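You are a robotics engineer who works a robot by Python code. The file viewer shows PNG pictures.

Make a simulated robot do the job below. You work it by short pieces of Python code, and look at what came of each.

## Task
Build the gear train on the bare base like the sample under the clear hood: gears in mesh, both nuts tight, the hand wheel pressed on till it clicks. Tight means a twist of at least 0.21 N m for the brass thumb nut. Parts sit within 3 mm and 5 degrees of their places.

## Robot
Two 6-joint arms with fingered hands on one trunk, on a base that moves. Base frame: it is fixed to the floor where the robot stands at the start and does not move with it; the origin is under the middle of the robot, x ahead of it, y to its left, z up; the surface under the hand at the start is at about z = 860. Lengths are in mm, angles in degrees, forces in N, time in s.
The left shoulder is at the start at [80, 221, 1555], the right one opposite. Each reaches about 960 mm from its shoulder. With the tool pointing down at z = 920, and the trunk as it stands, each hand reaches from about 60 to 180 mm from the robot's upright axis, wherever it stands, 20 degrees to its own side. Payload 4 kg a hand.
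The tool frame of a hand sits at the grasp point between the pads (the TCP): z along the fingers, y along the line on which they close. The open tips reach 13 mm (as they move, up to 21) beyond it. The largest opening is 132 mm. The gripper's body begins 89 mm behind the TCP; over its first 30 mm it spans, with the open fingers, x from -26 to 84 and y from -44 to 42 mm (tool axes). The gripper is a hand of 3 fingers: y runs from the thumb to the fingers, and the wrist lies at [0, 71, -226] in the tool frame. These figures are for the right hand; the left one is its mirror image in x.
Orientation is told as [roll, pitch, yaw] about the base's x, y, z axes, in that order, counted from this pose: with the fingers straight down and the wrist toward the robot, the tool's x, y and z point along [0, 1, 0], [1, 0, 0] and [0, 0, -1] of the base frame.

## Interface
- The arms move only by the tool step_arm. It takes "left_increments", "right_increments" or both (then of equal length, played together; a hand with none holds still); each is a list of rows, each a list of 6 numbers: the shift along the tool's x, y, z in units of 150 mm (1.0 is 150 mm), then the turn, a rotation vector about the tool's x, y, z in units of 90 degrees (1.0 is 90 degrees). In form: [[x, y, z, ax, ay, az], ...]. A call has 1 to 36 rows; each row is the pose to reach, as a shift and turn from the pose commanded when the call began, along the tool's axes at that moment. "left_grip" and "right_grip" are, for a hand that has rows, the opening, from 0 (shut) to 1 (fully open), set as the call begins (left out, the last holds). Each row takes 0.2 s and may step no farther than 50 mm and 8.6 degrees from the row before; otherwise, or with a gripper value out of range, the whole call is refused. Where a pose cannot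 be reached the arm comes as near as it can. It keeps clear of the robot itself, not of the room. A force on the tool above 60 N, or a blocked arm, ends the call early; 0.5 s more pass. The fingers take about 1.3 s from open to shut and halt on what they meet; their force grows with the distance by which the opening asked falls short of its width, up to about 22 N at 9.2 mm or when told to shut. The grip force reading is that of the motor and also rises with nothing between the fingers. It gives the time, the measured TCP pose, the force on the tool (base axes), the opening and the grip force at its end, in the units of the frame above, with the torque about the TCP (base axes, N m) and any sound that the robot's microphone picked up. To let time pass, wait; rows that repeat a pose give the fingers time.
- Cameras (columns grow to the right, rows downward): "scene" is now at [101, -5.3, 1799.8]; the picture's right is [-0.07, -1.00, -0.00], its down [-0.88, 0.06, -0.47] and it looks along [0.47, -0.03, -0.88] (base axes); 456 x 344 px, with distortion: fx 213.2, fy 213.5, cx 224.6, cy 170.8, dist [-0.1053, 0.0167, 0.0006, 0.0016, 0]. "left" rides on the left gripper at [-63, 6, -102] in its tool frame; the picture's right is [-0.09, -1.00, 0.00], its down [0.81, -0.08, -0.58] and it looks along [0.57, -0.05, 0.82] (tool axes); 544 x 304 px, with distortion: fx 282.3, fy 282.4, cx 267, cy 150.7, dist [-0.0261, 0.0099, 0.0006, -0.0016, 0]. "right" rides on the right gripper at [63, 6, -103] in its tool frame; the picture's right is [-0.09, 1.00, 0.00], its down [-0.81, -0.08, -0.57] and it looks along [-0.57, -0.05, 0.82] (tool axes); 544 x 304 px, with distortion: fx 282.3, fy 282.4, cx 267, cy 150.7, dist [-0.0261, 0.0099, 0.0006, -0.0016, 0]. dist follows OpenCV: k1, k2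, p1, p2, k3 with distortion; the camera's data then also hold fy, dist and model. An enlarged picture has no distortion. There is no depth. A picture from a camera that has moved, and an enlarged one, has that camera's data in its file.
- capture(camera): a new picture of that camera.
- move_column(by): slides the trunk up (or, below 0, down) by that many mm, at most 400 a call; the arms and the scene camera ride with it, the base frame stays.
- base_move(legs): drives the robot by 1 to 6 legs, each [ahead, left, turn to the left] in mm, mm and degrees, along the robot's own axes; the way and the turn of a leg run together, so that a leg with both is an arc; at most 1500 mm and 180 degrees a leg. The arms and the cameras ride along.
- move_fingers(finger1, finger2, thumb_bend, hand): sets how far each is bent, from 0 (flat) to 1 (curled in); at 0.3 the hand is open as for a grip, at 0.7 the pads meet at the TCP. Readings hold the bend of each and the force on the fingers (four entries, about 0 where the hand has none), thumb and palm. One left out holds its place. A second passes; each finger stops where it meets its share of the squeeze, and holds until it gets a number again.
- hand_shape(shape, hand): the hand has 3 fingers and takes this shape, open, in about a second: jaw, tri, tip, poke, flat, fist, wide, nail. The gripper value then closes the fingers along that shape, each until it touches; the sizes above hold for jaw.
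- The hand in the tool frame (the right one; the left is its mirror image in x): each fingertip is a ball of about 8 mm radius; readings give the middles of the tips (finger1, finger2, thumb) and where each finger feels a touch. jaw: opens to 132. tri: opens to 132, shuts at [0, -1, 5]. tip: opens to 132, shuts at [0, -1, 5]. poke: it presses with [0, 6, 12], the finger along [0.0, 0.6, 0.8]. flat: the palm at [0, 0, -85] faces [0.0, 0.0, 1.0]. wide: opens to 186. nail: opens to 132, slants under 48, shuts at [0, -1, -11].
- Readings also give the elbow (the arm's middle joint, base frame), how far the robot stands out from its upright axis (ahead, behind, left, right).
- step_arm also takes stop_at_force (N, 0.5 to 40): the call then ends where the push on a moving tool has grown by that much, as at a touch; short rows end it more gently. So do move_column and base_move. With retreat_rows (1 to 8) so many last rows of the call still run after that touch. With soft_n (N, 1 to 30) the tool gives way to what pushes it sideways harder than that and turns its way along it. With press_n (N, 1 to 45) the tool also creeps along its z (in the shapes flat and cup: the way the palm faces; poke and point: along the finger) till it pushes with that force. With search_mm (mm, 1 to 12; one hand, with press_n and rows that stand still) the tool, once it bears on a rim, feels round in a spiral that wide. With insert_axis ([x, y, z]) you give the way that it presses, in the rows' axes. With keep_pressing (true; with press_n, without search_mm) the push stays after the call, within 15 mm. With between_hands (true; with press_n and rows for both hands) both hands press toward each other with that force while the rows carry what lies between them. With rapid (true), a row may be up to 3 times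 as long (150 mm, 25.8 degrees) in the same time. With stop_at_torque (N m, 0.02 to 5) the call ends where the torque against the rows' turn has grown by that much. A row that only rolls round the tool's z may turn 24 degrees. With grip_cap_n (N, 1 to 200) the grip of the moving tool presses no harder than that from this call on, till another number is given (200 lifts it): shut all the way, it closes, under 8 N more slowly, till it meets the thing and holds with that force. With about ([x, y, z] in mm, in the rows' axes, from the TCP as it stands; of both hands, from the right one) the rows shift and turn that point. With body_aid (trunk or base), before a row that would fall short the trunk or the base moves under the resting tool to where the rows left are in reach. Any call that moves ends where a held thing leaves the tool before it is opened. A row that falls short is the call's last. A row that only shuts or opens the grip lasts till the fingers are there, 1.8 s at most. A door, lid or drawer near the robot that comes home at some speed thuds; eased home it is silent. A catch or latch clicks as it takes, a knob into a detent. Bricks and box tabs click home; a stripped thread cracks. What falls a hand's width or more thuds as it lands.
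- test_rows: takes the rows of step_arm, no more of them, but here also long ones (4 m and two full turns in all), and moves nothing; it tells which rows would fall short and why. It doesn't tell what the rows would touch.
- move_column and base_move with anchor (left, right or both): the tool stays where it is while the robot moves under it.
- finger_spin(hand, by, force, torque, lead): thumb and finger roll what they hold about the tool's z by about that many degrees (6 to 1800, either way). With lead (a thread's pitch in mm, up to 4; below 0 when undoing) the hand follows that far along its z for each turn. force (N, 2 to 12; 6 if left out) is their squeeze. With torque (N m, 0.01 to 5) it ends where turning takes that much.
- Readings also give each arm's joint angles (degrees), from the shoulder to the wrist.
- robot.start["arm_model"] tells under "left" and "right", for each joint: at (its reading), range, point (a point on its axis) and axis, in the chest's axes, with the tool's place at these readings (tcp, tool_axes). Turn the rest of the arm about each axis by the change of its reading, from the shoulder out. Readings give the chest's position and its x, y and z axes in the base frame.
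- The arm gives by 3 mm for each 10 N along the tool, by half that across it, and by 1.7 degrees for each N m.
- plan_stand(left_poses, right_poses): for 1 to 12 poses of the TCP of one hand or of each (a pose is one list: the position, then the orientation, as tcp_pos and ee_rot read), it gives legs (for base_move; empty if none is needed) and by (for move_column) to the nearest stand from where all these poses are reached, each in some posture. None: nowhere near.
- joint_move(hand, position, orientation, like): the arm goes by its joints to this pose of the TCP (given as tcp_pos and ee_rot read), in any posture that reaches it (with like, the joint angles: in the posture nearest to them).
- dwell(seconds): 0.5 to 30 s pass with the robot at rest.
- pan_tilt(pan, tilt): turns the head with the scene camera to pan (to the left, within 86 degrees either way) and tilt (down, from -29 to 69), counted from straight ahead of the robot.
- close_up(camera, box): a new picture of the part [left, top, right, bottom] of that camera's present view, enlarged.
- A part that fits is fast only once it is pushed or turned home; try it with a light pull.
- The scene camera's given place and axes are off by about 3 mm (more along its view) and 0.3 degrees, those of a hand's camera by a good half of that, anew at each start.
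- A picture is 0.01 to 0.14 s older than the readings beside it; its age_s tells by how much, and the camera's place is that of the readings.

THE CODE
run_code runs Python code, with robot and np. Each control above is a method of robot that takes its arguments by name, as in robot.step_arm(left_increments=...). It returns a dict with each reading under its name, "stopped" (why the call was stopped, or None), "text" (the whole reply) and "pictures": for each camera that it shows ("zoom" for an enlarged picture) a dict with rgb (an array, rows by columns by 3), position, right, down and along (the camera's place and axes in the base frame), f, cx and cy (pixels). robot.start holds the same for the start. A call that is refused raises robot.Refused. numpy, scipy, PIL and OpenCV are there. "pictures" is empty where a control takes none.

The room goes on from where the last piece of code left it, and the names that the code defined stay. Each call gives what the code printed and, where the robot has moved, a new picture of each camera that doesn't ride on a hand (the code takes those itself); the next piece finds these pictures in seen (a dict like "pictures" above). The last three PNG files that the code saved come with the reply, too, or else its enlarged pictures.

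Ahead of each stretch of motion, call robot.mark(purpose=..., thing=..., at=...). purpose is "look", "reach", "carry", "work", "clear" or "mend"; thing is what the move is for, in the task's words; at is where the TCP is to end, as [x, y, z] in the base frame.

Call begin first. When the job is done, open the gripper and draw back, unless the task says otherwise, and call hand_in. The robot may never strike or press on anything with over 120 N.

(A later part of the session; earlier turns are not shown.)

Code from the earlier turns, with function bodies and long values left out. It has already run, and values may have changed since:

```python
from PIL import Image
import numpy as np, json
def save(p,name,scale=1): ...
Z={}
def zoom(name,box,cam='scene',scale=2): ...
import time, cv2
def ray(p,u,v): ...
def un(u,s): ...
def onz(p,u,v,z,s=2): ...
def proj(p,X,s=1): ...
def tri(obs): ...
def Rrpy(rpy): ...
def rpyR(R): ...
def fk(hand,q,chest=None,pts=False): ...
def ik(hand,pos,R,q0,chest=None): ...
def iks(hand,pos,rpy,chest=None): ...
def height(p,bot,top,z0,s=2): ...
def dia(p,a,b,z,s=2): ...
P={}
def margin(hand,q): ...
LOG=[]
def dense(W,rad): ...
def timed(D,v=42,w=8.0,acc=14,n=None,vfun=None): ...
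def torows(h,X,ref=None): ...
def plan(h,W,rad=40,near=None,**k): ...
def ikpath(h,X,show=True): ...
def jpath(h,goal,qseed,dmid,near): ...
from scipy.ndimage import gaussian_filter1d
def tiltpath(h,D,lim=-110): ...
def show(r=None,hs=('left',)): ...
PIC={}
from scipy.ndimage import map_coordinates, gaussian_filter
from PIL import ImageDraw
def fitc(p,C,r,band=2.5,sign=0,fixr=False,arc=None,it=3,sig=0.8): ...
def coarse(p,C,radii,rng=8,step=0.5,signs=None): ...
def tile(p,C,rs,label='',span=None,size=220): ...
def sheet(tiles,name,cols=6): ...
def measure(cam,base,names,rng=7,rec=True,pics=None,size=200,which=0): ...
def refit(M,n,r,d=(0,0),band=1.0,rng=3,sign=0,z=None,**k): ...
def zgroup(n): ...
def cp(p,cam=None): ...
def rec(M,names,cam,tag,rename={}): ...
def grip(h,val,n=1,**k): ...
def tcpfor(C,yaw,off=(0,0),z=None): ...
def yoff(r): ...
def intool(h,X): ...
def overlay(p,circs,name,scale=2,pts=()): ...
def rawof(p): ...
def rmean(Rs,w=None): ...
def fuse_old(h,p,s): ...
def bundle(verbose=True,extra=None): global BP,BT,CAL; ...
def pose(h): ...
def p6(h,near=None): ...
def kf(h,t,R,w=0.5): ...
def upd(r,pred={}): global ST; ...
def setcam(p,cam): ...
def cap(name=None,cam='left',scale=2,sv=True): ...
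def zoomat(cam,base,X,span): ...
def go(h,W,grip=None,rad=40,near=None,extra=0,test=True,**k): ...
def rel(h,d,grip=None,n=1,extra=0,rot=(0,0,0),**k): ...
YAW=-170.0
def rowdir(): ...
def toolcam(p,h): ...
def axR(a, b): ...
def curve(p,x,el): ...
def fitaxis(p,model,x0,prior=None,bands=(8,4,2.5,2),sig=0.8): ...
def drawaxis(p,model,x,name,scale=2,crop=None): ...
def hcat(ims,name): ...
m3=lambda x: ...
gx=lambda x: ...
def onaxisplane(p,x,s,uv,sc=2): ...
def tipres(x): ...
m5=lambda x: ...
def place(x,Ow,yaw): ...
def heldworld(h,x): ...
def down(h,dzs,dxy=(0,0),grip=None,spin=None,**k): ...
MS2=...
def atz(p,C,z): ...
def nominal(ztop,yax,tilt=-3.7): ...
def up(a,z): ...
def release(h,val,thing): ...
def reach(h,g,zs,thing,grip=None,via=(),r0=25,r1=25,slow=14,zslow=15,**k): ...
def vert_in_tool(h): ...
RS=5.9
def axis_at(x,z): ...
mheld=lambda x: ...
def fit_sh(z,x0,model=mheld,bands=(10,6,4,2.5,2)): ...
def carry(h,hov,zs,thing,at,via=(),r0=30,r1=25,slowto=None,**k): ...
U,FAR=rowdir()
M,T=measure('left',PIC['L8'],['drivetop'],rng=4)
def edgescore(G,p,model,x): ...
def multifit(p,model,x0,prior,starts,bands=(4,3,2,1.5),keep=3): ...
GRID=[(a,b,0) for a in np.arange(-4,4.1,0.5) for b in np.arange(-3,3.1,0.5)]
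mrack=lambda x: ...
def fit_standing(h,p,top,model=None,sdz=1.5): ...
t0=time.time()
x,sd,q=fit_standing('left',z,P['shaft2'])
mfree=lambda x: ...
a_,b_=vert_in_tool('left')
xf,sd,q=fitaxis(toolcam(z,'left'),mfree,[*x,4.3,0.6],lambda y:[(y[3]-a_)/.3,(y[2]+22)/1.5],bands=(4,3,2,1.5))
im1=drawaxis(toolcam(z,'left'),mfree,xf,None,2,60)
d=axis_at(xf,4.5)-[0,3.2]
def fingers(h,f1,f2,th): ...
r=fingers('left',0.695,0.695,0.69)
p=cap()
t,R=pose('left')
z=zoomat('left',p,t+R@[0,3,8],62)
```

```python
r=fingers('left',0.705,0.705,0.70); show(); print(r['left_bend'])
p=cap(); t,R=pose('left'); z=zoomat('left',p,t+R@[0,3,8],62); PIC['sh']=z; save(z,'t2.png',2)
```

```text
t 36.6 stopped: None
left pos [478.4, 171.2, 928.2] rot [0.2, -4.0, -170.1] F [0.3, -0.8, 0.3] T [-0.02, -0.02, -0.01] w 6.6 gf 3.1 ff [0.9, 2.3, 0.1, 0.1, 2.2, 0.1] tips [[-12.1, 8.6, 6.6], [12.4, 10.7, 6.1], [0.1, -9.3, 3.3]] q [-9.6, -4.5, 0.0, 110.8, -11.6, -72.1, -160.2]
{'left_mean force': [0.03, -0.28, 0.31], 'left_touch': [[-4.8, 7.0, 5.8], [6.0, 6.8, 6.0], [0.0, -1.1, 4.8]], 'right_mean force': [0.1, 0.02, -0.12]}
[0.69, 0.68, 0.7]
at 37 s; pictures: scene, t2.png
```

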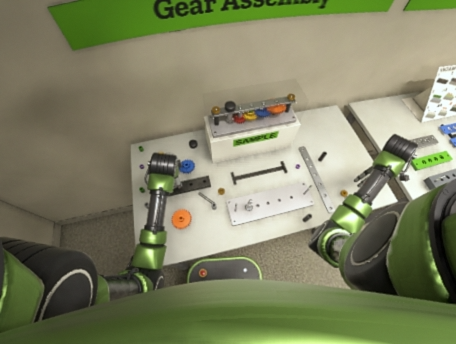

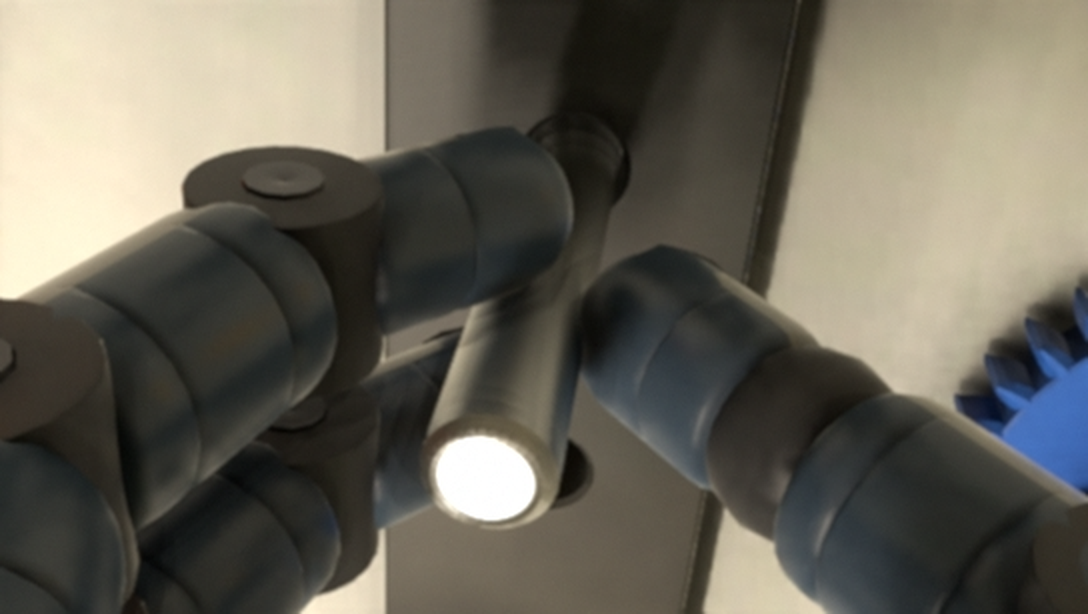

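```python
mheld=lambda x:[('ring',0,4.42,0,354),('ring',0.47,RS,0,354),('side',3,15,RS,1),('side',3,10,RS,-1),('side',45,62,RS,-1)]
mrack=lambda x:[('ring',0,4.42,0,354),('ring',0.47,RS,0,354),('side',4,62,RS,1),('side',4,62,RS,-1)]
def fit_held(z,x0,model=None,starts=None):
    starts=starts or [(a,b,0,0,c) for a in np.arange(-2,2.1,0.5) for b in np.arange(-2,2.1,0.5) for c in(-3,-1.5,0,1.5,3)]
    return multifit(toolcam(z,'left'),model or mheld,x0,lambda x:[(gx(x)+0.2)/0.7,(x[2]-x0[2])/1.5,x[3]/2],starts)
xa,sd,q=fit_held(PIC['sh'],[0,7,-21.3,0,-5]); print(xa,sd,q,axis_at(xa,4.5))
robot.mark(purpose='carry',thing='plain shaft',at=[float(P['h2'][0]),float(P['h2'][1]),925])
down('left',[-3,-7,-12]); show()
p=cap(); t,R=pose('left'); z=zoomat('left',p,t+R@[0,3,8],62); xb,sd,q=fit_held(z,xa); print(xb,sd,q,axis_at(xb,4.5))
hcat([drawaxis(toolcam(PIC['sh'],'left'),mheld,xa,None,2,100),drawaxis(toolcam(z,'left'),mheld,xb,None,2,100)],'t.png')
```

```text
[ -0.55   7.13 -21.75   0.04  -5.84] [0.3  0.04 0.39 0.66 0.15] 0.7792207792207793 [-0.54  4.45]
t 37.6 stopped: None
left pos [479.1, 169.7, 939.1] rot [0.2, -4.0, -170.1] F [-0.7, 0.7, -0.6] T [0.05, 0.02, 0.0] w 6.7 gf 3.1 ff [0.9, 2.2, 0.0, 0.0, 1.8, 0.0] tips [[-12.2, 10.2, 6.2], [12.4, 10.7, 6.1], [0.1, -9.3, 3.3]] q [-9.5, -4.2, 0.0, 112.6, -11.5, -74.0, -160.7]
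{'left_touch': [[-4.6, 8.0, 6.6], [5.8, 6.2, 6.2], [-0.4, -1.0, 4.7]], "left joints allow a turn about the tool's z of": [10.0, -80.0]}
[ -0.74   7.29 -21.39   0.34  -5.9 ] [0.32 0.05 0.41 0.7  0.16] 0.7532467532467533 [-0.59  4.61]
at 38 s; pictures: scene, t.png
```

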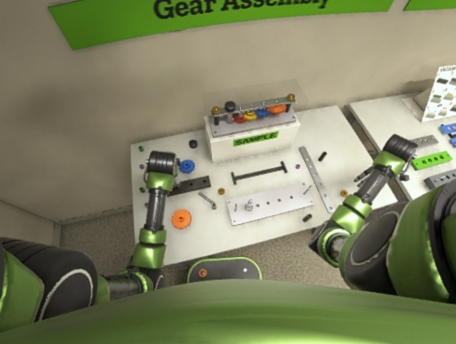

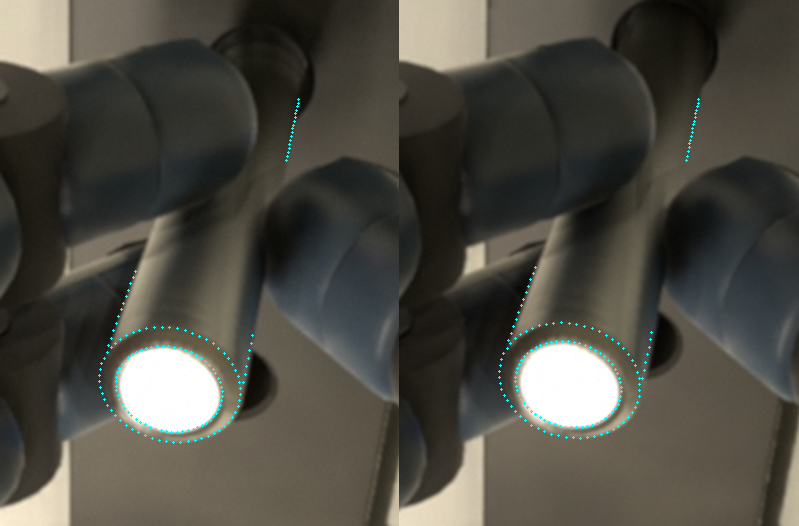

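```python
XH=xb.copy()
hov=place(XH,P['h2']+14*FAR+[0,0,105],YAW); via=up(hov,1003); via[:3]+=45*FAR-10*U; print(hov)
carry('left',hov,1003,'plain shaft',place(XH,np.r_[P['h2'][:2],946],YAW),via=[via],r0=36,r1=30,slowto=952,v=36,acc=9); show()
p=cap('L10'); t,R=pose('left'); z=zoomat('left',p,t+R@[0,5,15],66); PIC['sh']=z; save(z,'t.png',2)
```

```text
[ 389.28 -154.94  961.13   -0.34   -5.9  -169.98]
t 41.2 stopped: None
left pos [390.3, -154.4, 959.3] rot [-0.5, -6.1, -169.9] F [0.0, 0.3, -1.1] T [-0.02, 0.01, 0.0] w 6.7 gf 2.8 ff [1.1, 2.2, 0.1, 0.1, 1.9, 0.0] tips [[-12.2, 10.2, 6.2], [12.4, 10.7, 6.1], [0.1, -9.3, 3.3]] q [-55.7, 14.0, 0.0, 94.4, -30.9, -92.7, -120.3]
{'left_touch': [[-5.5, 8.1, 7.4], [6.7, 7.7, 6.3], [0.0, -1.3, 4.7]], "left joints allow a turn about the tool's z of": [50.0, -40.0]}
at 41 s; pictures: scene, L10.png, t.png
```

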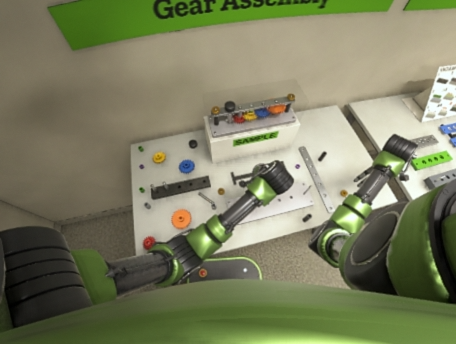

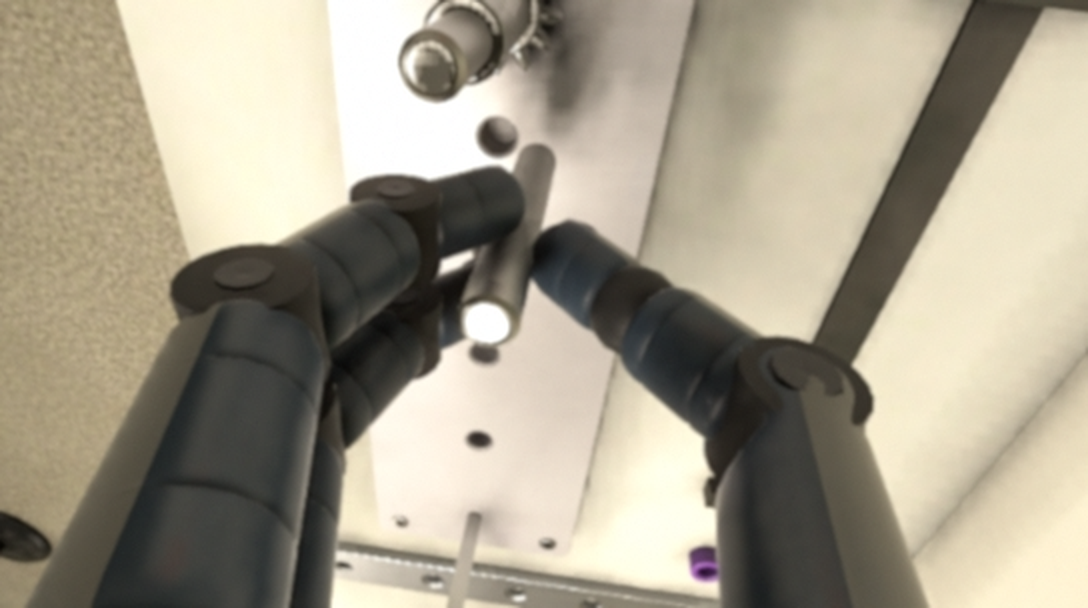

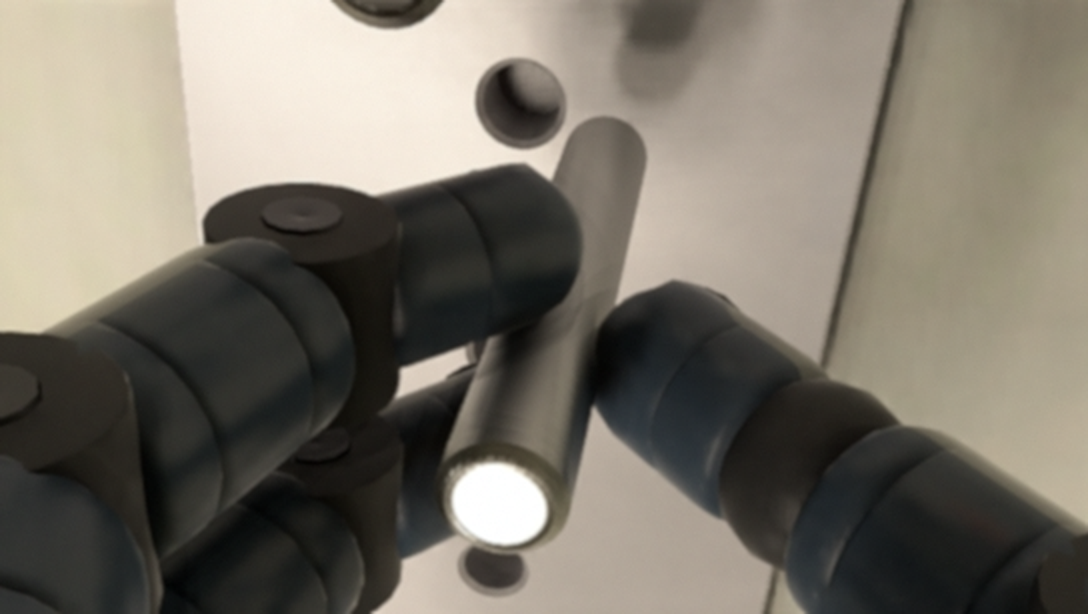

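```python
mfull=lambda x:[('ring',0,4.42,0,354),('ring',0.47,RS,0,354),('side',3,14,RS,1),('side',3,12,RS,-1),('side',38,x[5]-2,RS,-1),('side',x[5]-16,x[5]-2,RS,1),('ring',x[5]-0.5,RS,100,260)]
pz=toolcam(PIC['sh'],'left')
for L,sdL in((86,4),(82,.1),(84,.1),(86,.1),(88,.1)):
    x,sd,q=multifit(pz,mfull,[*XH,L],lambda x:[(gx(x)+0.4)/0.7,(x[2]-XH[2])/1.0,x[3]/2,(x[5]-L)/sdL],[(0,0,0,c,e) for c in np.arange(-3,3.1,.5) for e in(-1,-.5,0,.5,1)],keep=1)
    print(x,sd,round(q,2),'end',x[:3]+axR(x[3],x[4])[:,2]*x[5])
    if sdL>1: xs=x
hcat([drawaxis(pz,mfull,xs,None,2,60)],'t.png')
M,T=measure('left',PIC['L10'],['h2','h5'],rng=3); ML10=M
for n,(p_,C,r,q) in M.items(): print(n,C-P[n],round(r,2),round(q,2))
zf=PIC['fall2']; A=onz(zf,420,277,867); print('fallen A',A, onz(zf,590,392,867))
```

```text
Traceback (most recent call last):
  File "code50", line 4, in <module>
    x,sd,q=multifit(pz,mfull,[*XH,L],lambda x:[(gx(x)+0.4)/0.7,(x[2]-XH[2])/1.0,x[3]/2,(x[5]-L)/sdL],[(0,0,0,c,e) for c in np.arange(-3,3.1,.5) for e in(-1,-.5,0,.5,1)],keep=1)
           ~~~~~~~~^^^^^^^^^^^^^^^^^^^^^^^^^^^^^^^^^^^^^^^^^^^^^^^^^^^^^^^^^^^^^^^^^^^^^^^^^^^^^^^^^^^^^^^^^^^^^^^^^^^^^^^^^^^^^^^^^^^^^^^^^^^^^^^^^^^^^^^^^^^^^^^^^^^^^^^^^^^^^
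  File "code44", line 10, in multifit
    x,sd,q=fitaxis(p,model,s,prior,bands); sc=edgescore(G,p,model,x)
           ~~~~~~~^^^^^^^^^^^^^^^^^^^^^^^
  File "code29", line 34, in fitaxis
    s=least_squares(f,x); x=s.x
  File "code29", line 32, in f
    e=w*((allc(y)[0]-E)*nr).sum(1)/0.6; e=np.sign(e)*np.sqrt(np.log1p(e*e))*0.5
          ~~~~~~~~~~^~
ValueError: operands could not be broadcast together with shapes (223,2) (224,2)
at 41 s; pictures: none, as the robot has not moved
```

```python
def curve(p,x,el):
    R=axR(x[3],x[4]); O=np.array(x[:3])
    if el[0]=='ring':
        _,s,r,a0,a1=el[:5]; th=np.radians(np.linspace(a0,a1,max(4,int((a1-a0)/6))))
        X=O+np.stack([r*np.cos(th),r*np.sin(th),np.full(len(th),s)],1)@R.T; Tn=np.stack([-np.sin(th),np.cos(th),0*th],1)@R.T
    else:
        _,s0,s1,r,sd=el[:5]; s=np.linspace(s0,s1,el[5] if len(el)>5 else max(4,int(abs(s1-s0)/1.0)))
        c=R.T@(p['position']-O); D=np.hypot(c[0],c[1]); ph=np.arctan2(c[1],c[0])-sd*np.arccos(r/D)
        X=O+np.stack([np.full(len(s),r*np.cos(ph)),np.full(len(s),r*np.sin(ph)),s],1)@R.T; Tn=np.tile(R[:,2],(len(s),1))
    uv=proj(p,X); t=proj(p,X+0.1*Tn)-uv; t/=np.linalg.norm(t,axis=1)[:,None]
    return uv,np.stack([-t[:,1],t[:,0]],1)
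mfull=lambda x:[('ring',0,4.42,0,354),('ring',0.47,RS,0,354),('side',3,14,RS,1),('side',3,12,RS,-1),('side',38,x[5]-2,RS,-1,40),('side',x[5]-16,x[5]-2,RS,1,14),('ring',x[5]-0.5,RS,100,260)]
for L,sdL in((86,4),(82,.1),(84,.1),(86,.1),(88,.1)):
    x,sd,q=multifit(pz,mfull,[*XH,L],lambda x:[(gx(x)+0.4)/0.7,(x[2]-XH[2])/1.0,x[3]/2,(x[5]-L)/sdL],[(0,0,0,c,e) for c in np.arange(-3,3.1,.5) for e in(-1,-.5,0,.5,1)],keep=1)
    print(x,sd,round(q,2),'end',x[:3]+axR(x[3],x[4])[:,2]*x[5])
    if sdL>1: xs=x
hcat([drawaxis(pz,mfull,xs,None,2,60)],'t.png')
M,T=measure('left',PIC['L10'],['h2','h5'],rng=3); ML10=M
for n,(p_,C,r,q) in M.items(): print(n,C-P[n],round(r,2),round(q,2))
zf=PIC['fall2']; A=onz(zf,420,277,867); print('fallen A',A, onz(zf,590,392,867))
```

```text
[ -0.42   7.6  -20.92   0.92  -6.48  85.96] [0.26 0.04 0.34 0.33 0.08 1.45] 0.86 end [ 0.96 -2.09 64.48]
[ -0.36   7.6  -20.86   0.01  -6.62  82.01] [0.25 0.04 0.33 0.13 0.06 0.1 ] 0.86 end [-0.35 -1.86 60.6 ]
[ -0.35   7.61 -20.84   0.47  -6.56  84.  ] [0.26 0.04 0.34 0.13 0.05 0.1 ] 0.85 end [ 0.34 -1.99 62.61]
[ -0.43   7.6  -20.92   0.94  -6.48  86.  ] [0.26 0.04 0.34 0.12 0.05 0.1 ] 0.85 end [ 0.97 -2.1  64.51]
[ -0.6    7.61 -21.14   1.43  -6.41  88.  ] [0.26 0.04 0.35 0.12 0.05 0.1 ] 0.83 end [ 1.58 -2.21 66.28]
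h2 [ 0.46 -1.02  0.  ] 7.26 1.0
h5 [ 0.08 -0.46  0.  ] 7.21 0.88
fallen A [447.07  84.55 867.  ] [399.13  24.69 867.  ]
at 41 s; pictures: t.png
```

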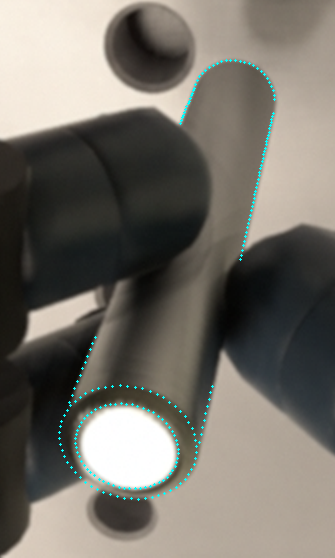

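```python
def insert(h,x,H,ztop_above,ztop_end,yaw,vin=2.0,r=6,vapp=5,**k):
    a=place(x,[H[0],H[1],ztop_above+r],yaw); b=place(x,[H[0],H[1],ztop_end],yaw); zs=a[2]-r+1
    return go(h,[a,b],rad=[(r,r)],v=vapp,w=1.5,acc=3,vfun=lambda p:vin if p[2]<zs else vapp,**k)
LS=84.5
x,sd,q=fitaxis(pz,mfull,[*xs[:5],LS],lambda x:[(gx(x)+0.4)/0.7,(x[2]-XH[2])/1.0,x[3]/2,(x[5]-LS)/.1],(3,2,1.5)); HOLD=x.copy(); print(x)
H=ML10['h2'][1]
insert('left',HOLD,H,878.2+LS+3,945.5,YAW,stop_at_force=2); show(); print(heldworld('left',HOLD))
p=cap('L11',sv=False); t,R=pose('left'); z=zoomat('left',p,t+R@[0,5,15],66); PIC['sh']=z
x,sd,q=fit_held(z,HOLD[:5]); print(x,q,heldworld('left',x)); hcat([drawaxis(toolcam(z,'left'),mheld,x,None,2,200)],'t.png')
```

```text
[ -0.4    7.62 -20.92   0.61  -6.54  84.5 ]
STOPPED stopped in row 17 (left hand): the force on the tool changed by as much as was asked; the commanded pose now lies on the row's line, as far along as the tool got
t 45.0 stopped: stopped in row 17 (left hand): the force on the tool changed by as much as was asked; the commanded pose now lies on the row's line, as far along as the tool got
left pos [376.9, -158.1, 926.8] rot [-0.7, -6.5, -170.1] F [-0.5, 0.1, -0.6] T [0.02, 0.0, 0.01] w 6.7 gf 2.3 ff [1.5, 2.3, 0.0, 0.0, 1.9, 0.0] tips [[-12.2, 10.2, 6.2], [12.5, 9.2, 5.4], [0.0, -8.5, 3.5]] q [-57.2, 12.7, 0.0, 90.7, -30.8, -89.5, -116.6]
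{'left_touch': [[-5.0, 8.8, 5.9], [6.1, 7.0, 5.8], [0.0, -0.7, 4.6]], "left joints allow a turn about the tool's z of": [50.0, -40.0], 'stopped in row 17 (left hand)': "the force on the tool changed by as much as was asked; the commanded pose now lies on the row's line, as far along as the tool got"}
(array([ 371.75, -158.85,  948.45]), array([ 0.,  0., -1.]))
[ -0.11   8.19 -21.09  -0.89  -7.47] 0.8376623376623377 (array([ 370.34, -159.74,  948.42]), array([ 0.01,  0.03, -1.  ]))
at 45 s; pictures: scene, t.png
```

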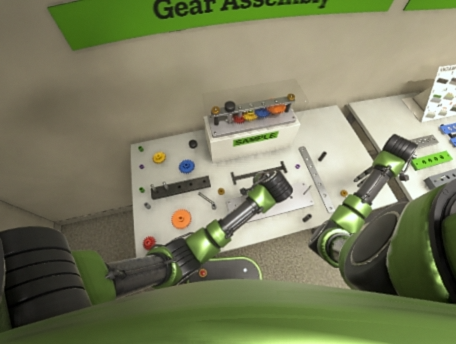

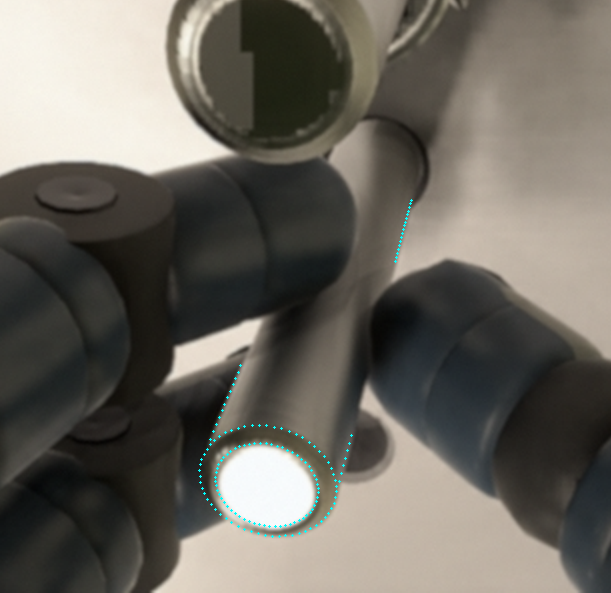

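```python
XS=nominal(-21,4.2,-6.0)
def fetch_shaft(n,yaw):
    g=place(XS,P[n],yaw)
    reach('left',g,(1003,990),'plain shaft',r0=18); show()
    p=cap(); t,R=pose('left'); z=zoomat('left',p,t+R@[0,3,8],62); PIC['sh']=z
    x,sd,q=fit_standing('left',z,P[n]); print(x,sd,q,heldworld('left',x),axis_at(x,4.5))
    hcat([drawaxis(toolcam(z,'left'),mrack,x,None,2,100)],'t.png'); return x
release('left',0.22,'plain shaft')
P['shaft3']=np.array([467.0,218.3,949.6]); P['shaft4']=np.array([458.3,267.6,949.6])
x=fetch_shaft('shaft3',-166)
```

```text
t 49.8 stopped: None
left pos [470.5, 220.7, 929.3] rot [0.0, -6.2, -166.1] F [0.5, -0.7, 0.0] T [0.02, 0.02, 0.02] w 29.5 gf 0.0 ff [0.0, 0.0, 0.0, 0.1, 0.0, 0.0] tips [[-12.0, 22.4, 4.7], [12.1, 22.3, 5.1], [-0.1, -23.5, 2.9]] q [-1.7, -5.0, 0.0, 111.9, -9.0, -74.2, -164.3]
{"left joints allow a turn about the tool's z of": [0.0, -80.0]}
[  1.09   5.56 -20.4   -0.17  -6.18] [0.23 0.03 0.3  0.33 0.09] 0.9188034188034188 (array([466.92, 218.83, 949.66]), array([ 0.,  0., -1.])) [1.02 2.86]
at 50 s; pictures: scene, t.png
```

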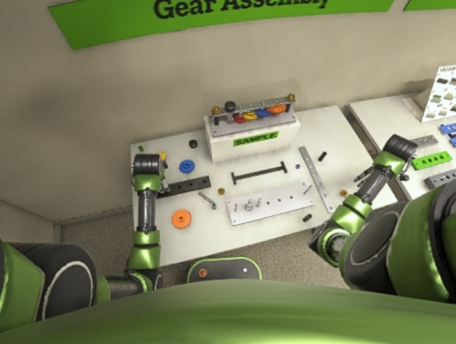

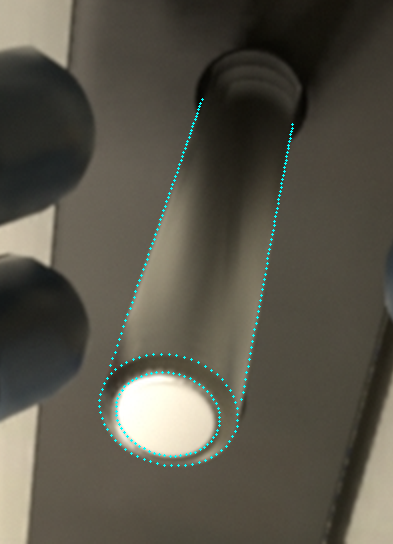

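```python
def cage(x):
    d=axis_at(x,4.5)-[-0.6,4.2]; print('trim',d)
    if np.abs(d).max()>0.4: rel('left',[d[0],d[1],0])
    r=fingers('left',0.705,0.705,0.70); show(); print(r['left_bend'])
    p=cap(); t,R=pose('left'); z=zoomat('left',p,t+R@[0,3,8],62); PIC['sh']=z
    xa,sd,q=fit_held(z,[-0.5,7,x[2],0,-6]); print(xa,q,axis_at(xa,4.5)); hcat([drawaxis(toolcam(z,'left'),mheld,xa,None,2,160)],'t.png'); return xa
xa=cage(x)
```

```text
trim [ 1.62 -1.34]
t 51.7 stopped: None
left pos [471.7, 217.3, 927.3] rot [-0.1, -6.3, -166.0] F [-0.2, 0.0, 0.0] T [0.0, -0.03, -0.03] w 17.7 gf 0.1 ff [0.0, 0.1, 0.0, 0.0, 0.1, 0.0] tips [[-12.0, 15.8, 7.5], [11.5, 16.3, 6.5], [0.0, -13.8, 5.5]] q [-2.0, -4.8, 0.0, 111.6, -9.2, -74.0, -163.9]
{'left_mean force': [-0.12, -0.15, -0.2], 'right_mean force': [0.14, -0.07, -0.11]}
[0.64, 0.64, 0.69]
[ -0.4    7.22 -20.29  -0.73  -6.27] 0.8376623376623377 [-0.71  4.49]
at 52 s; pictures: scene, t.png
```

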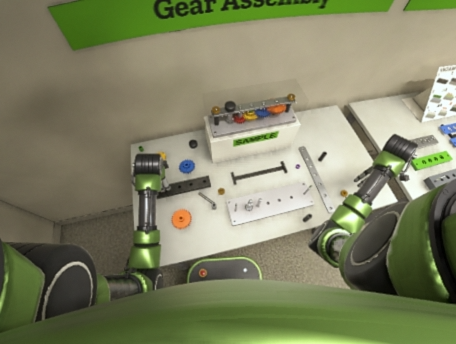

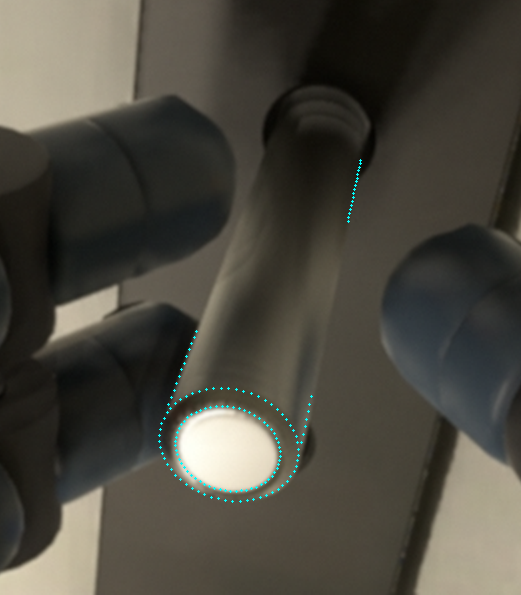

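```python
r=upd(robot.dwell(seconds=1.0)); show(); print(r['left_bend'])
p=cap(); t,R=pose('left'); z=zoomat('left',p,t+R@[0,3,8],62); PIC['sh']=z; save(z,'t.png',1)
```

```text
t 52.7 stopped: None
left pos [471.6, 217.3, 927.4] rot [-0.1, -6.3, -166.0] F [-0.9, 0.4, 1.4] T [-0.01, 0.04, -0.03] w 7.2 gf 1.7 ff [0.8, 0.8, 0.0, 0.0, 1.4, 0.0] tips [[-12.7, 9.8, 5.8], [11.7, 10.8, 6.3], [0.1, -9.0, 3.9]] q [-2.0, -4.8, 0.0, 111.6, -9.2, -74.0, -163.9]
{'left_mean force': [-0.15, -0.1, 0.13], 'left_touch': [[-5.4, 6.0, 6.1], [6.3, 6.6, 5.7], [0.9, -1.8, 5.3]], 'right_mean force': [-0.11, -0.11, -0.01]}
[0.68, 0.68, 0.7]
at 53 s; pictures: scene, t.png
```

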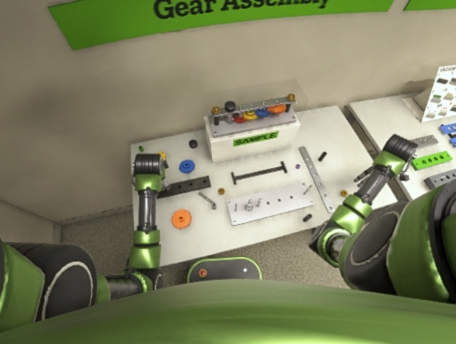

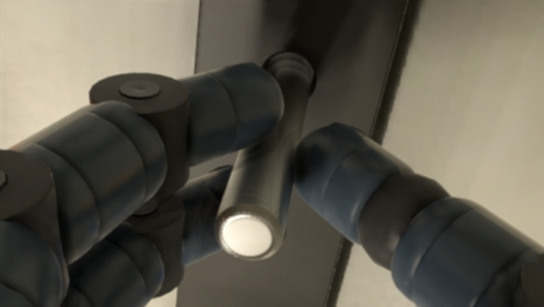

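```python
r=fingers('left',0.705,0.705,0.70); show(); print(r['left_bend'])
p=cap(); t,R=pose('left'); z=zoomat('left',p,t+R@[0,3,8],62); PIC['sh']=z
xa,sd,q=fit_held(z,[-0.5,7,-20.5,0,-6]); print(xa,q,axis_at(xa,4.5)); hcat([drawaxis(toolcam(z,'left'),mheld,xa,None,2,100)],'t.png')
```

```text
t 53.7 stopped: None
left pos [471.7, 217.2, 927.3] rot [-0.1, -6.3, -166.0] F [0.2, -0.1, 0.4] T [0.03, -0.01, -0.04] w 6.8 gf 2.4 ff [1.4, 2.1, 0.0, 0.1, 2.1, 0.0] tips [[-11.8, 9.2, 5.2], [12.1, 9.6, 6.0], [0.1, -9.0, 3.9]] q [-2.0, -4.8, 0.0, 111.5, -9.2, -74.0, -163.9]
{'left_mean force': [-0.28, 0.23, 0.39], 'left_touch': [[-6.1, 6.1, 5.1], [4.9, 6.1, 6.1], [0.1, -1.7, 5.2]], 'right_mean force': [-0.03, 0.15, -0.13]}
[0.69, 0.69, 0.7]
[ -0.38   6.29 -20.39  -0.19  -5.68] 0.6948051948051948 [-0.47  3.81]
at 54 s; pictures: scene, t.png
```

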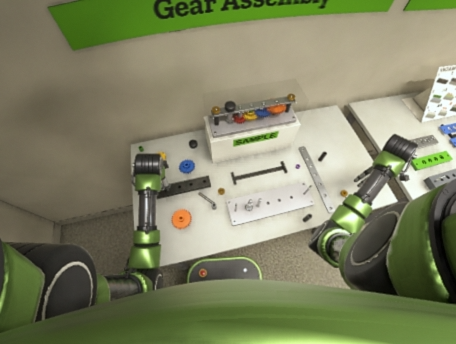

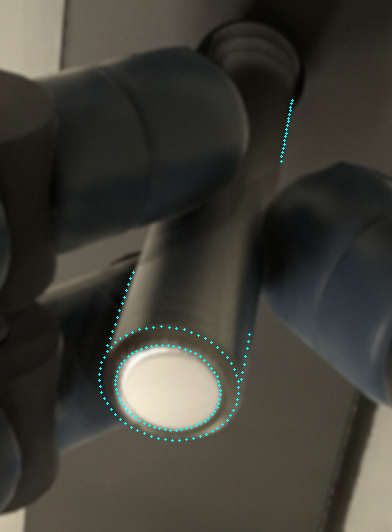

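```python
def shaft_to(hn,XH,hnext=()):
    global ML,HOLD,H
    hov=place(XH,P[hn]+14*FAR+[0,0,105],YAW); via=up(hov,1003); via[:3]+=45*FAR-10*U
    carry('left',hov,1003,'plain shaft',place(XH,np.r_[P[hn][:2],947],YAW),via=[via],r0=42,r1=30,slowto=945,v=38,acc=9); show()
    p=cap(); t,R=pose('left'); z=zoomat('left',p,t+R@[0,5,15],66); pz=toolcam(z,'left')
    x,sd,q=multifit(pz,mfull,[*XH[:5],LS],lambda x:[(gx(x)+0.4)/0.7,(x[2]-XH[2])/1.0,x[3]/2,(x[5]-LS)/.1],[(a,b,0,c,e) for a in(-.5,0,.5) for b in(-1,-.5,0,.5,1) for c in np.arange(-2,2.1,.5) for e in np.arange(-2,2.1,.5)],keep=2)
    HOLD=x; print(x,q)
    ML,T=measure('left',p,[hn]+list(hnext),rng=3)
    for n,(p_,C,r,q) in ML.items(): print(n,C-P[n],round(r,2),round(q,2))
    H=ML[hn][1]; hcat([drawaxis(pz,mfull,x,None,2,110)]+T,'t.png')
shaft_to('h3',xa)
```

```text
t 57.9 stopped: None
left pos [396.9, -199.5, 964.4] rot [0.1, -5.3, -170.2] F [-0.2, 0.1, -0.4] T [0.0, 0.01, -0.01] w 6.9 gf 3.1 ff [1.4, 1.9, 0.0, 0.1, 1.9, 0.0] tips [[-11.8, 9.2, 5.2], [12.0, 7.8, 6.1], [0.1, -9.0, 3.9]] q [-58.0, 19.8, 0.0, 86.6, -31.8, -91.2, -117.1]
{'left_touch': [[-6.8, 5.7, 4.8], [5.7, 6.8, 4.4], [-0.4, -2.3, 5.3]], "left joints allow a turn about the tool's z of": [50.0, -40.0]}
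[ -0.35   5.76 -20.02  -0.22  -4.61  84.5 ] 0.8577981651376146
h3 [-0.36 -1.23  0.  ] 7.25 1.0
at 58 s; pictures: scene, t.png
```

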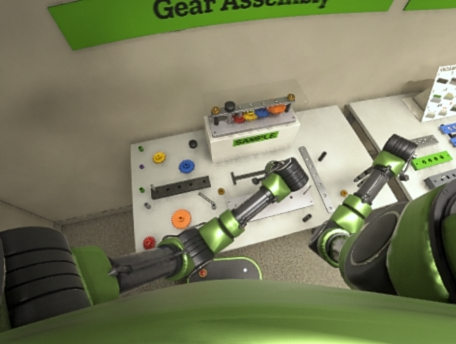

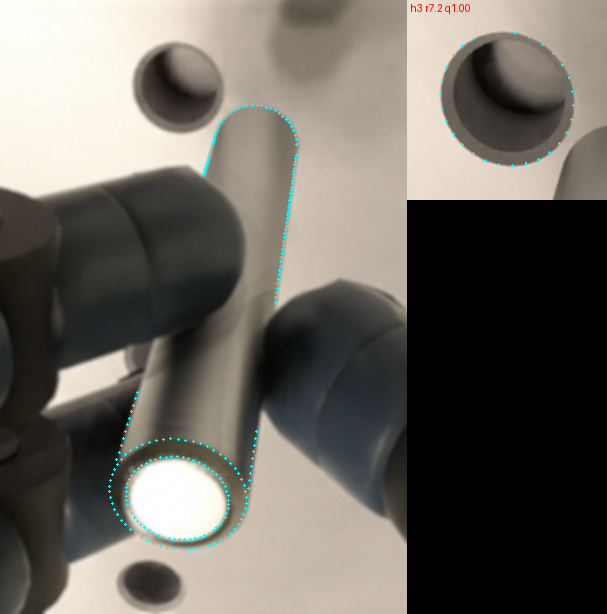

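```python
rec(ML10,['h2','h5'],'left','L10'); rec(ML,['h3'],'left','L12')
def shaft_in():
    insert('left',HOLD,H,878.2+LS+3,945.5,YAW,stop_at_force=2); show()
    p=cap(); t,R=pose('left'); z=zoomat('left',p,t+R@[0,5,15],66)
    x,sd,q=fit_held(z,HOLD[:5]); print(x,q,heldworld('left',x)); hcat([drawaxis(toolcam(z,'left'),mheld,x,None,2,150)],'t.png')
shaft_in()
```

```text
STOPPED stopped in row 17 (left hand): the force on the tool changed by as much as was asked; the commanded pose now lies on the row's line, as far along as the tool got
t 61.8 stopped: stopped in row 17 (left hand): the force on the tool changed by as much as was asked; the commanded pose now lies on the row's line, as far along as the tool got
left pos [382.6, -203.2, 927.5] rot [0.4, -4.9, -169.7] F [0.1, 0.5, 0.1] T [0.0, 0.03, -0.01] w 6.8 gf 2.9 ff [1.9, 2.2, 0.0, 0.0, 2.1, 0.0] tips [[-11.8, 9.2, 5.2], [12.1, 8.7, 5.3], [0.1, -9.0, 3.9]] q [-59.8, 18.2, 0.0, 82.9, -32.7, -87.7, -112.3]
{'left_touch': [[-5.8, 5.9, 5.4], [5.3, 6.4, 4.6], [0.5, -1.9, 3.7]], "left joints allow a turn about the tool's z of": [50.0, -50.0], 'stopped in row 17 (left hand)': "the force on the tool changed by as much as was asked; the commanded pose now lies on the row's line, as far along as the tool got"}
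[  0.01   6.13 -20.11  -1.22  -5.29] 0.7337662337662337 (array([ 378.79, -204.21,  948.38]), array([ 0.  ,  0.02, -1.  ]))
at 62 s; pictures: scene, t.png
```

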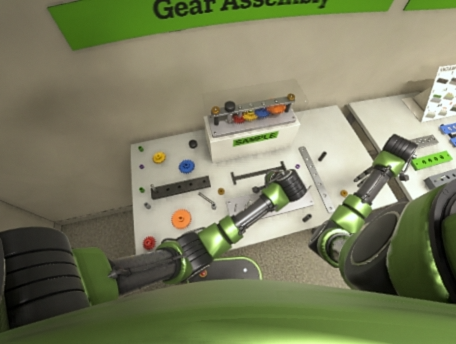

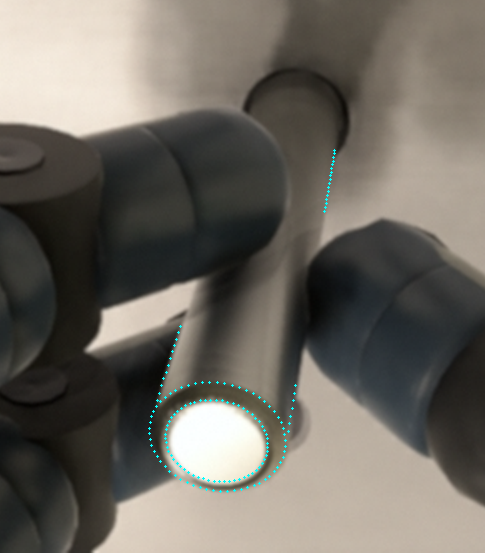

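```python
XS=nominal(-21,4.0,-5.5); XS[0]=-0.6
release('left',0.19,'plain shaft')
x=fetch_shaft('shaft4',-160)
```

```text
t 67.1 stopped: None
left pos [462.6, 270.7, 929.1] rot [0.2, -5.1, -160.4] F [0.3, -0.5, -0.1] T [-0.02, 0.02, 0.0] w 23.7 gf 0.1 ff [0.0, 0.0, 0.0, 0.0, 0.0, 0.0] tips [[-11.7, 21.2, 4.6], [11.8, 21.0, 6.0], [-0.5, -22.5, 4.7]] q [5.8, -6.2, 0.0, 113.1, -8.1, -72.9, -166.1]
{"left joints allow a turn about the tool's z of": [0.0, -80.0]}
[  0.71   7.39 -19.07  -0.33  -5.23] [0.23 0.03 0.31 0.34 0.1 ] 0.9145299145299145 (array([457.41, 267.76, 948.99]), array([-0.,  0., -1.])) [0.57 5.24]
at 67 s; pictures: scene, t.png
```

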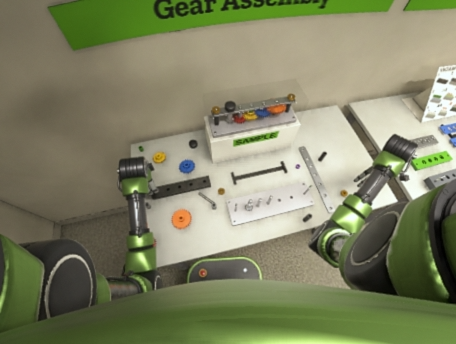

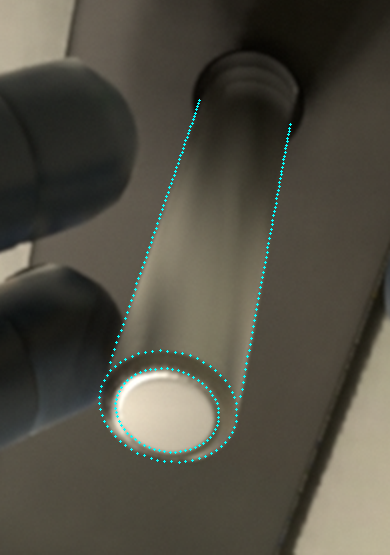

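```python
d=axis_at(x,4.5)-[-0.6,4.0]; print('trim',d)
rel('left',[d[0],d[1],0],grip=0.10,extra=1)
for i in range(3):
    r=fingers('left',0.705,0.705,0.70); show()
    if sum(r['left_finger forces'])>4.2: break
p=cap(); t,R=pose('left'); z=zoomat('left',p,t+R@[0,3,8],62); PIC['sh']=z
xa,sd,q=fit_held(z,[-0.5,7,x[2],0,-5.5]); print(xa,q,axis_at(xa,4.5)); hcat([drawaxis(toolcam(z,'left'),mheld,xa,None,2,100)],'t.png')
```

```text
trim [1.17 1.24]
t 69.2 stopped: None
left pos [461.4, 268.4, 930.0] rot [0.2, -5.1, -160.4] F [-0.5, 1.1, -0.7] T [-0.02, -0.03, 0.03] w 7.3 gf 1.8 ff [0.7, 0.8, 0.0, 0.0, 1.4, 0.0] tips [[-12.4, 9.8, 6.4], [11.7, 10.7, 6.0], [0.5, -9.4, 3.5]] q [5.5, -6.5, 0.0, 113.3, -8.3, -72.8, -165.8]
{'left_mean force': [0.05, -0.15, -0.21], 'left_touch': [[-5.1, 6.2, 5.4], [4.9, 7.4, 5.8], [0.2, -2.2, 5.0]], 'right_mean force': [0.09, 0.06, -0.36]}
t 70.2 stopped: None
left pos [461.3, 268.4, 929.7] rot [0.2, -5.1, -160.4] F [-0.3, -0.2, 0.5] T [-0.01, 0.02, -0.01] w 6.5 gf 2.6 ff [1.3, 1.8, 0.0, 0.1, 1.8, 0.0] tips [[-12.1, 6.6, 5.1], [11.7, 8.2, 6.2], [0.3, -10.7, 3.8]] q [5.5, -6.5, 0.0, 113.2, -8.3, -72.8, -165.8]
{'left_mean force': [0.14, 0.12, 0.12], 'left_touch': [[-5.0, 5.0, 4.9], [5.4, 6.2, 5.7], [-0.7, -3.4, 4.3]], 'right_mean force': [0.09, 0.18, 0.04]}
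[ -0.48   4.59 -19.61   0.01  -4.71] 0.6883116883116883 [-0.48  2.61]
at 70 s; pictures: scene, t.png
```

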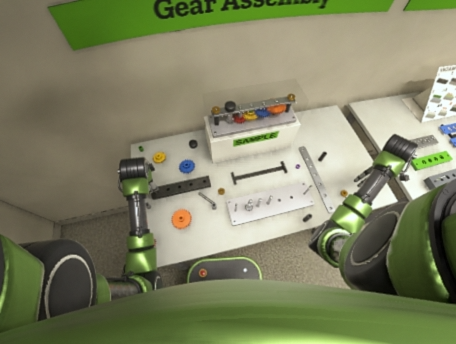

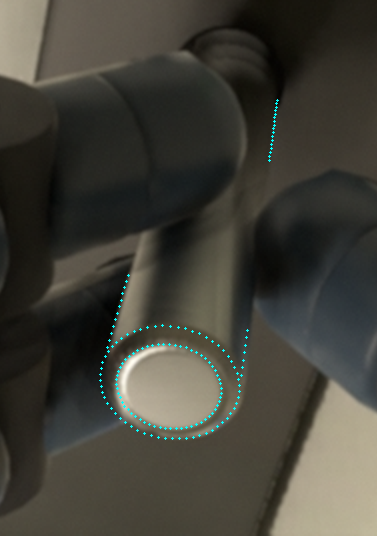

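```python
shaft_to('h4',xa)
```

```text
t 75.0 stopped: None
left pos [406.7, -249.2, 962.3] rot [-0.1, -5.0, -169.6] F [0.0, -0.8, -1.4] T [0.03, 0.01, 0.04] w 6.4 gf 2.1 ff [1.4, 1.8, 0.0, 0.1, 1.7, 0.1] tips [[-12.1, 6.6, 5.1], [11.7, 8.2, 6.2], [0.3, -10.7, 3.8]] q [-60.1, 27.7, 0.0, 74.2, -32.8, -88.8, -112.8]
{'left_touch': [[-5.6, 4.3, 5.1], [5.0, 5.3, 6.6], [-0.2, -3.6, 5.2]], "left joints allow a turn about the tool's z of": [50.0, -50.0]}
[ -0.2    5.46 -19.33  -0.11  -7.    84.5 ] 0.8623853211009175
h4 [ 0.9  -0.02  0.  ] 7.25 1.0
at 75 s; pictures: scene, t.png
```

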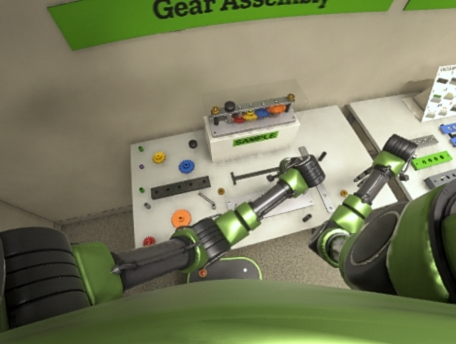

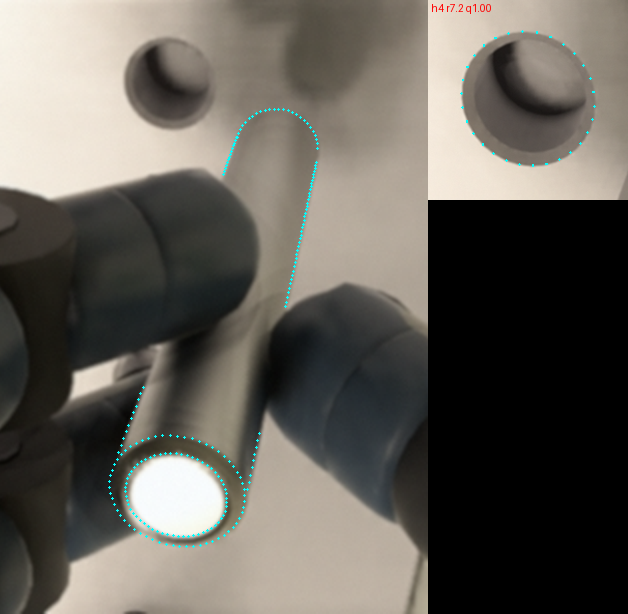

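```python
rec(ML,['h4'],'left','L13'); shaft_in()
bundle(1)
for n in('h1','h2','h3','h4','h5'): print(n,BP[n],BP[n]-P[n])
print(np.linalg.norm(np.diff([BP['h%d'%i] for i in range(1,6)],axis=0),axis=1))
```

```text
STOPPED stopped in row 17 (left hand): the force on the tool changed by as much as was asked; the commanded pose now lies on the row's line, as far along as the tool got
t 79.0 stopped: stopped in row 17 (left hand): the force on the tool changed by as much as was asked; the commanded pose now lies on the row's line, as far along as the tool got
left pos [389.9, -249.9, 928.6] rot [0.0, -6.9, -170.2] F [-0.1, 0.6, -0.2] T [0.0, -0.01, 0.0] w 6.1 gf 2.9 ff [1.6, 1.7, 0.1, 0.0, 1.9, 0.0] tips [[-12.1, 6.6, 5.1], [11.7, 8.2, 6.2], [-0.2, -9.8, 3.9]] q [-60.8, 26.6, 0.0, 70.7, -31.2, -85.6, -110.2]
{'left_touch': [[-4.8, 4.8, 4.8], [4.7, 5.3, 6.4], [0.3, -2.8, 5.0]], "left joints allow a turn about the tool's z of": [50.0, -70.0], 'stopped in row 17 (left hand)': "the force on the tool changed by as much as was asked; the commanded pose now lies on the row's line, as far along as the tool got"}
[ -0.07   5.17 -19.18  -0.98  -6.11] 0.8051948051948052 (array([ 387.65, -250.3 ,  948.7 ]), array([-0.02,  0.02, -1.  ]))
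scene [-0.89  0.46 -0.61 -0.36 -0.15 -0.12] sd [2.26 2.36 1.76 0.15 0.13 0.08] 
left [ 0.49 -0.42 -0.14  0.04  0.18 -0.05] sd [0.57 0.92 1.23 0.11 0.1  0.08] ('tool', array([-0.47, -0.45,  0.13]))
right [-0.6   0.29 -0.51 -0.15  0.04  0.  ] sd [0.66 0.93 1.25 0.09 0.1  0.09] ('tool', array([ 0.11, -0.59, -0.58]))
{'base': '878.0+-1.4', 'bridge': '868.1+-1.5', 'drive': '967.0+-1.6', 'gear': '883.7+-1.9', 'green': '883.0+-1.5', 'grey': '894.9+-1.6', 'nut': '875.3+-1.5', 'purple': '871.1+-1.5', 'screw': '879.0+-1.4', 'shaft': '948.0+-15.0', 'so': '921.2+-1.4'}
rms 0.25303078305007454 []
h1 [ 363.72 -118.68  878.03] [ 0.   -0.02 -0.14]
h2 [ 370.81 -158.27  878.03] [ 0.4  -0.62 -0.14]
h3 [ 378.15 -202.64  878.03] [-0.11 -0.48 -0.14]
h4 [ 387.37 -251.25  878.03] [ 0.33 -0.21 -0.14]
h5 [ 396.9  -305.65  878.03] [ 0.05 -0.01 -0.14]
[40.23 44.96 49.48 55.23]
at 79 s; pictures: scene, t.png
```

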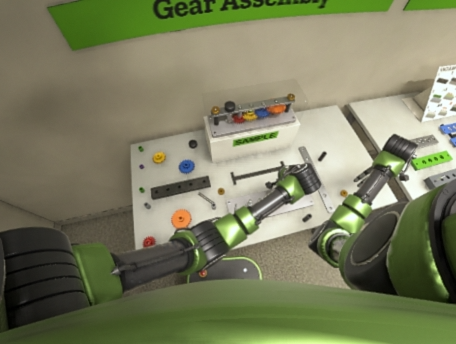

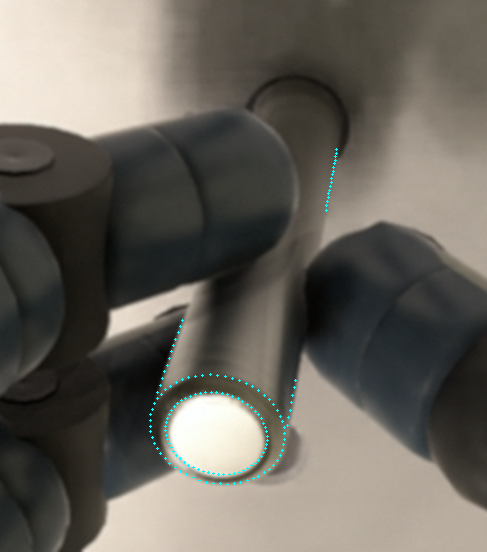

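```python
for n in BP:
    if n not in('drive','shaft3','shaft4'): P[n]=BP[n].copy()
ZB=878.0; ZT=860.5
def unwrap_ring(p,C,r0,r1,z,Rm=np.eye(3),n=720):
    th=np.radians(np.arange(n)*360/n); rr=np.linspace(r1,r0,int((r1-r0)*6)+1)
    X=np.array(C,float)+np.stack([np.outer(rr,np.cos(th)),np.outer(rr,np.sin(th)),np.full((len(rr),n),z)],-1).reshape(-1,3)@Rm.T; uv=proj(p,X)
    return np.stack([map_coordinates(np.asarray(p['rgb'],float)[...,c],[uv[:,1],uv[:,0]],order=1,cval=0) for c in range(3)],-1).reshape(len(rr),n,3)
def tips(C,r,N,ph,dz=0,Rm=np.eye(3)):
    th=np.radians(ph+np.arange(N)*360/N); return np.array(C,float)+np.stack([r*np.cos(th),r*np.sin(th),np.full(N,dz)],1)@Rm.T
def topview(p,C,z,R=32,s=12):
    g=np.arange(-R,R,1/s); gy,gx_=np.meshgrid(-g,-g)   # up = +x, left = +y
    uv=proj(p,np.stack([C[0]+gx_.ravel(),C[1]+gy.ravel(),np.full(gx_.size,z)],1))
    a=np.stack([map_coordinates(np.asarray(p['rgb'],float)[...,c],[uv[:,1],uv[:,0]],order=3).reshape(gx_.shape) for c in range(3)],-1)
    im=Image.fromarray(np.clip(a,0,255).astype(np.uint8)); dr=ImageDraw.Draw(im); c=R*s
    for t in range(0,360,10):
        u,v=-np.sin(np.radians(t)),-np.cos(np.radians(t)); dr.line([c+u*(R-1.5)*s,c+v*(R-1.5)*s,c+u*R*s,c+v*R*s],fill=(0,0,255))
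        if t%30==0: dr.text((c+u*(R-3)*s-6,c+v*(R-3)*s-5),str(t),fill=(0,0,255))
    return im
def phase(p,C,r,N,z,arc=(0,360),sign=1,chan=None):
    a=unwrap_ring(p,[C[0],C[1],0],r-0.7,r+0.7,z).mean(0); v=a.sum(1) if chan is None else a@np.array(chan)
    th=np.arange(720)/2.; m=((th-arc[0])%360)<=(arc[1]-arc[0]); v=sign*(v-gaussian_filter1d(v,720/N,mode='wrap'))
    f=(v[m]*np.exp(1j*N*np.radians(th[m]))).mean(); return (np.degrees(np.angle(f))/N)%(360/N),abs(f)
pr=MS2['red'][0]
print([(N,np.round(phase(pr,P['red'],25,N,869,chan=[1,-1,0]),1)) for N in(18,19,20,21)])
print(np.round(phase(pr,P['red'],14.5,12,883.5),1))
zr=Z['lf']; zr=cp(zr,'scene')
hcat([topview(pr,P['red'],883.5,26,10),topview(zr,P['red'],870,32,8)],'t.png')
```

```text
[(18, array([13.2,  2.3])), (19, array([18.7,  5.4])), (20, array([10.4, 20.9])), (21, array([11.1,  6.4]))]
[25.5 27.3]
at 79 s; pictures: t.png
```

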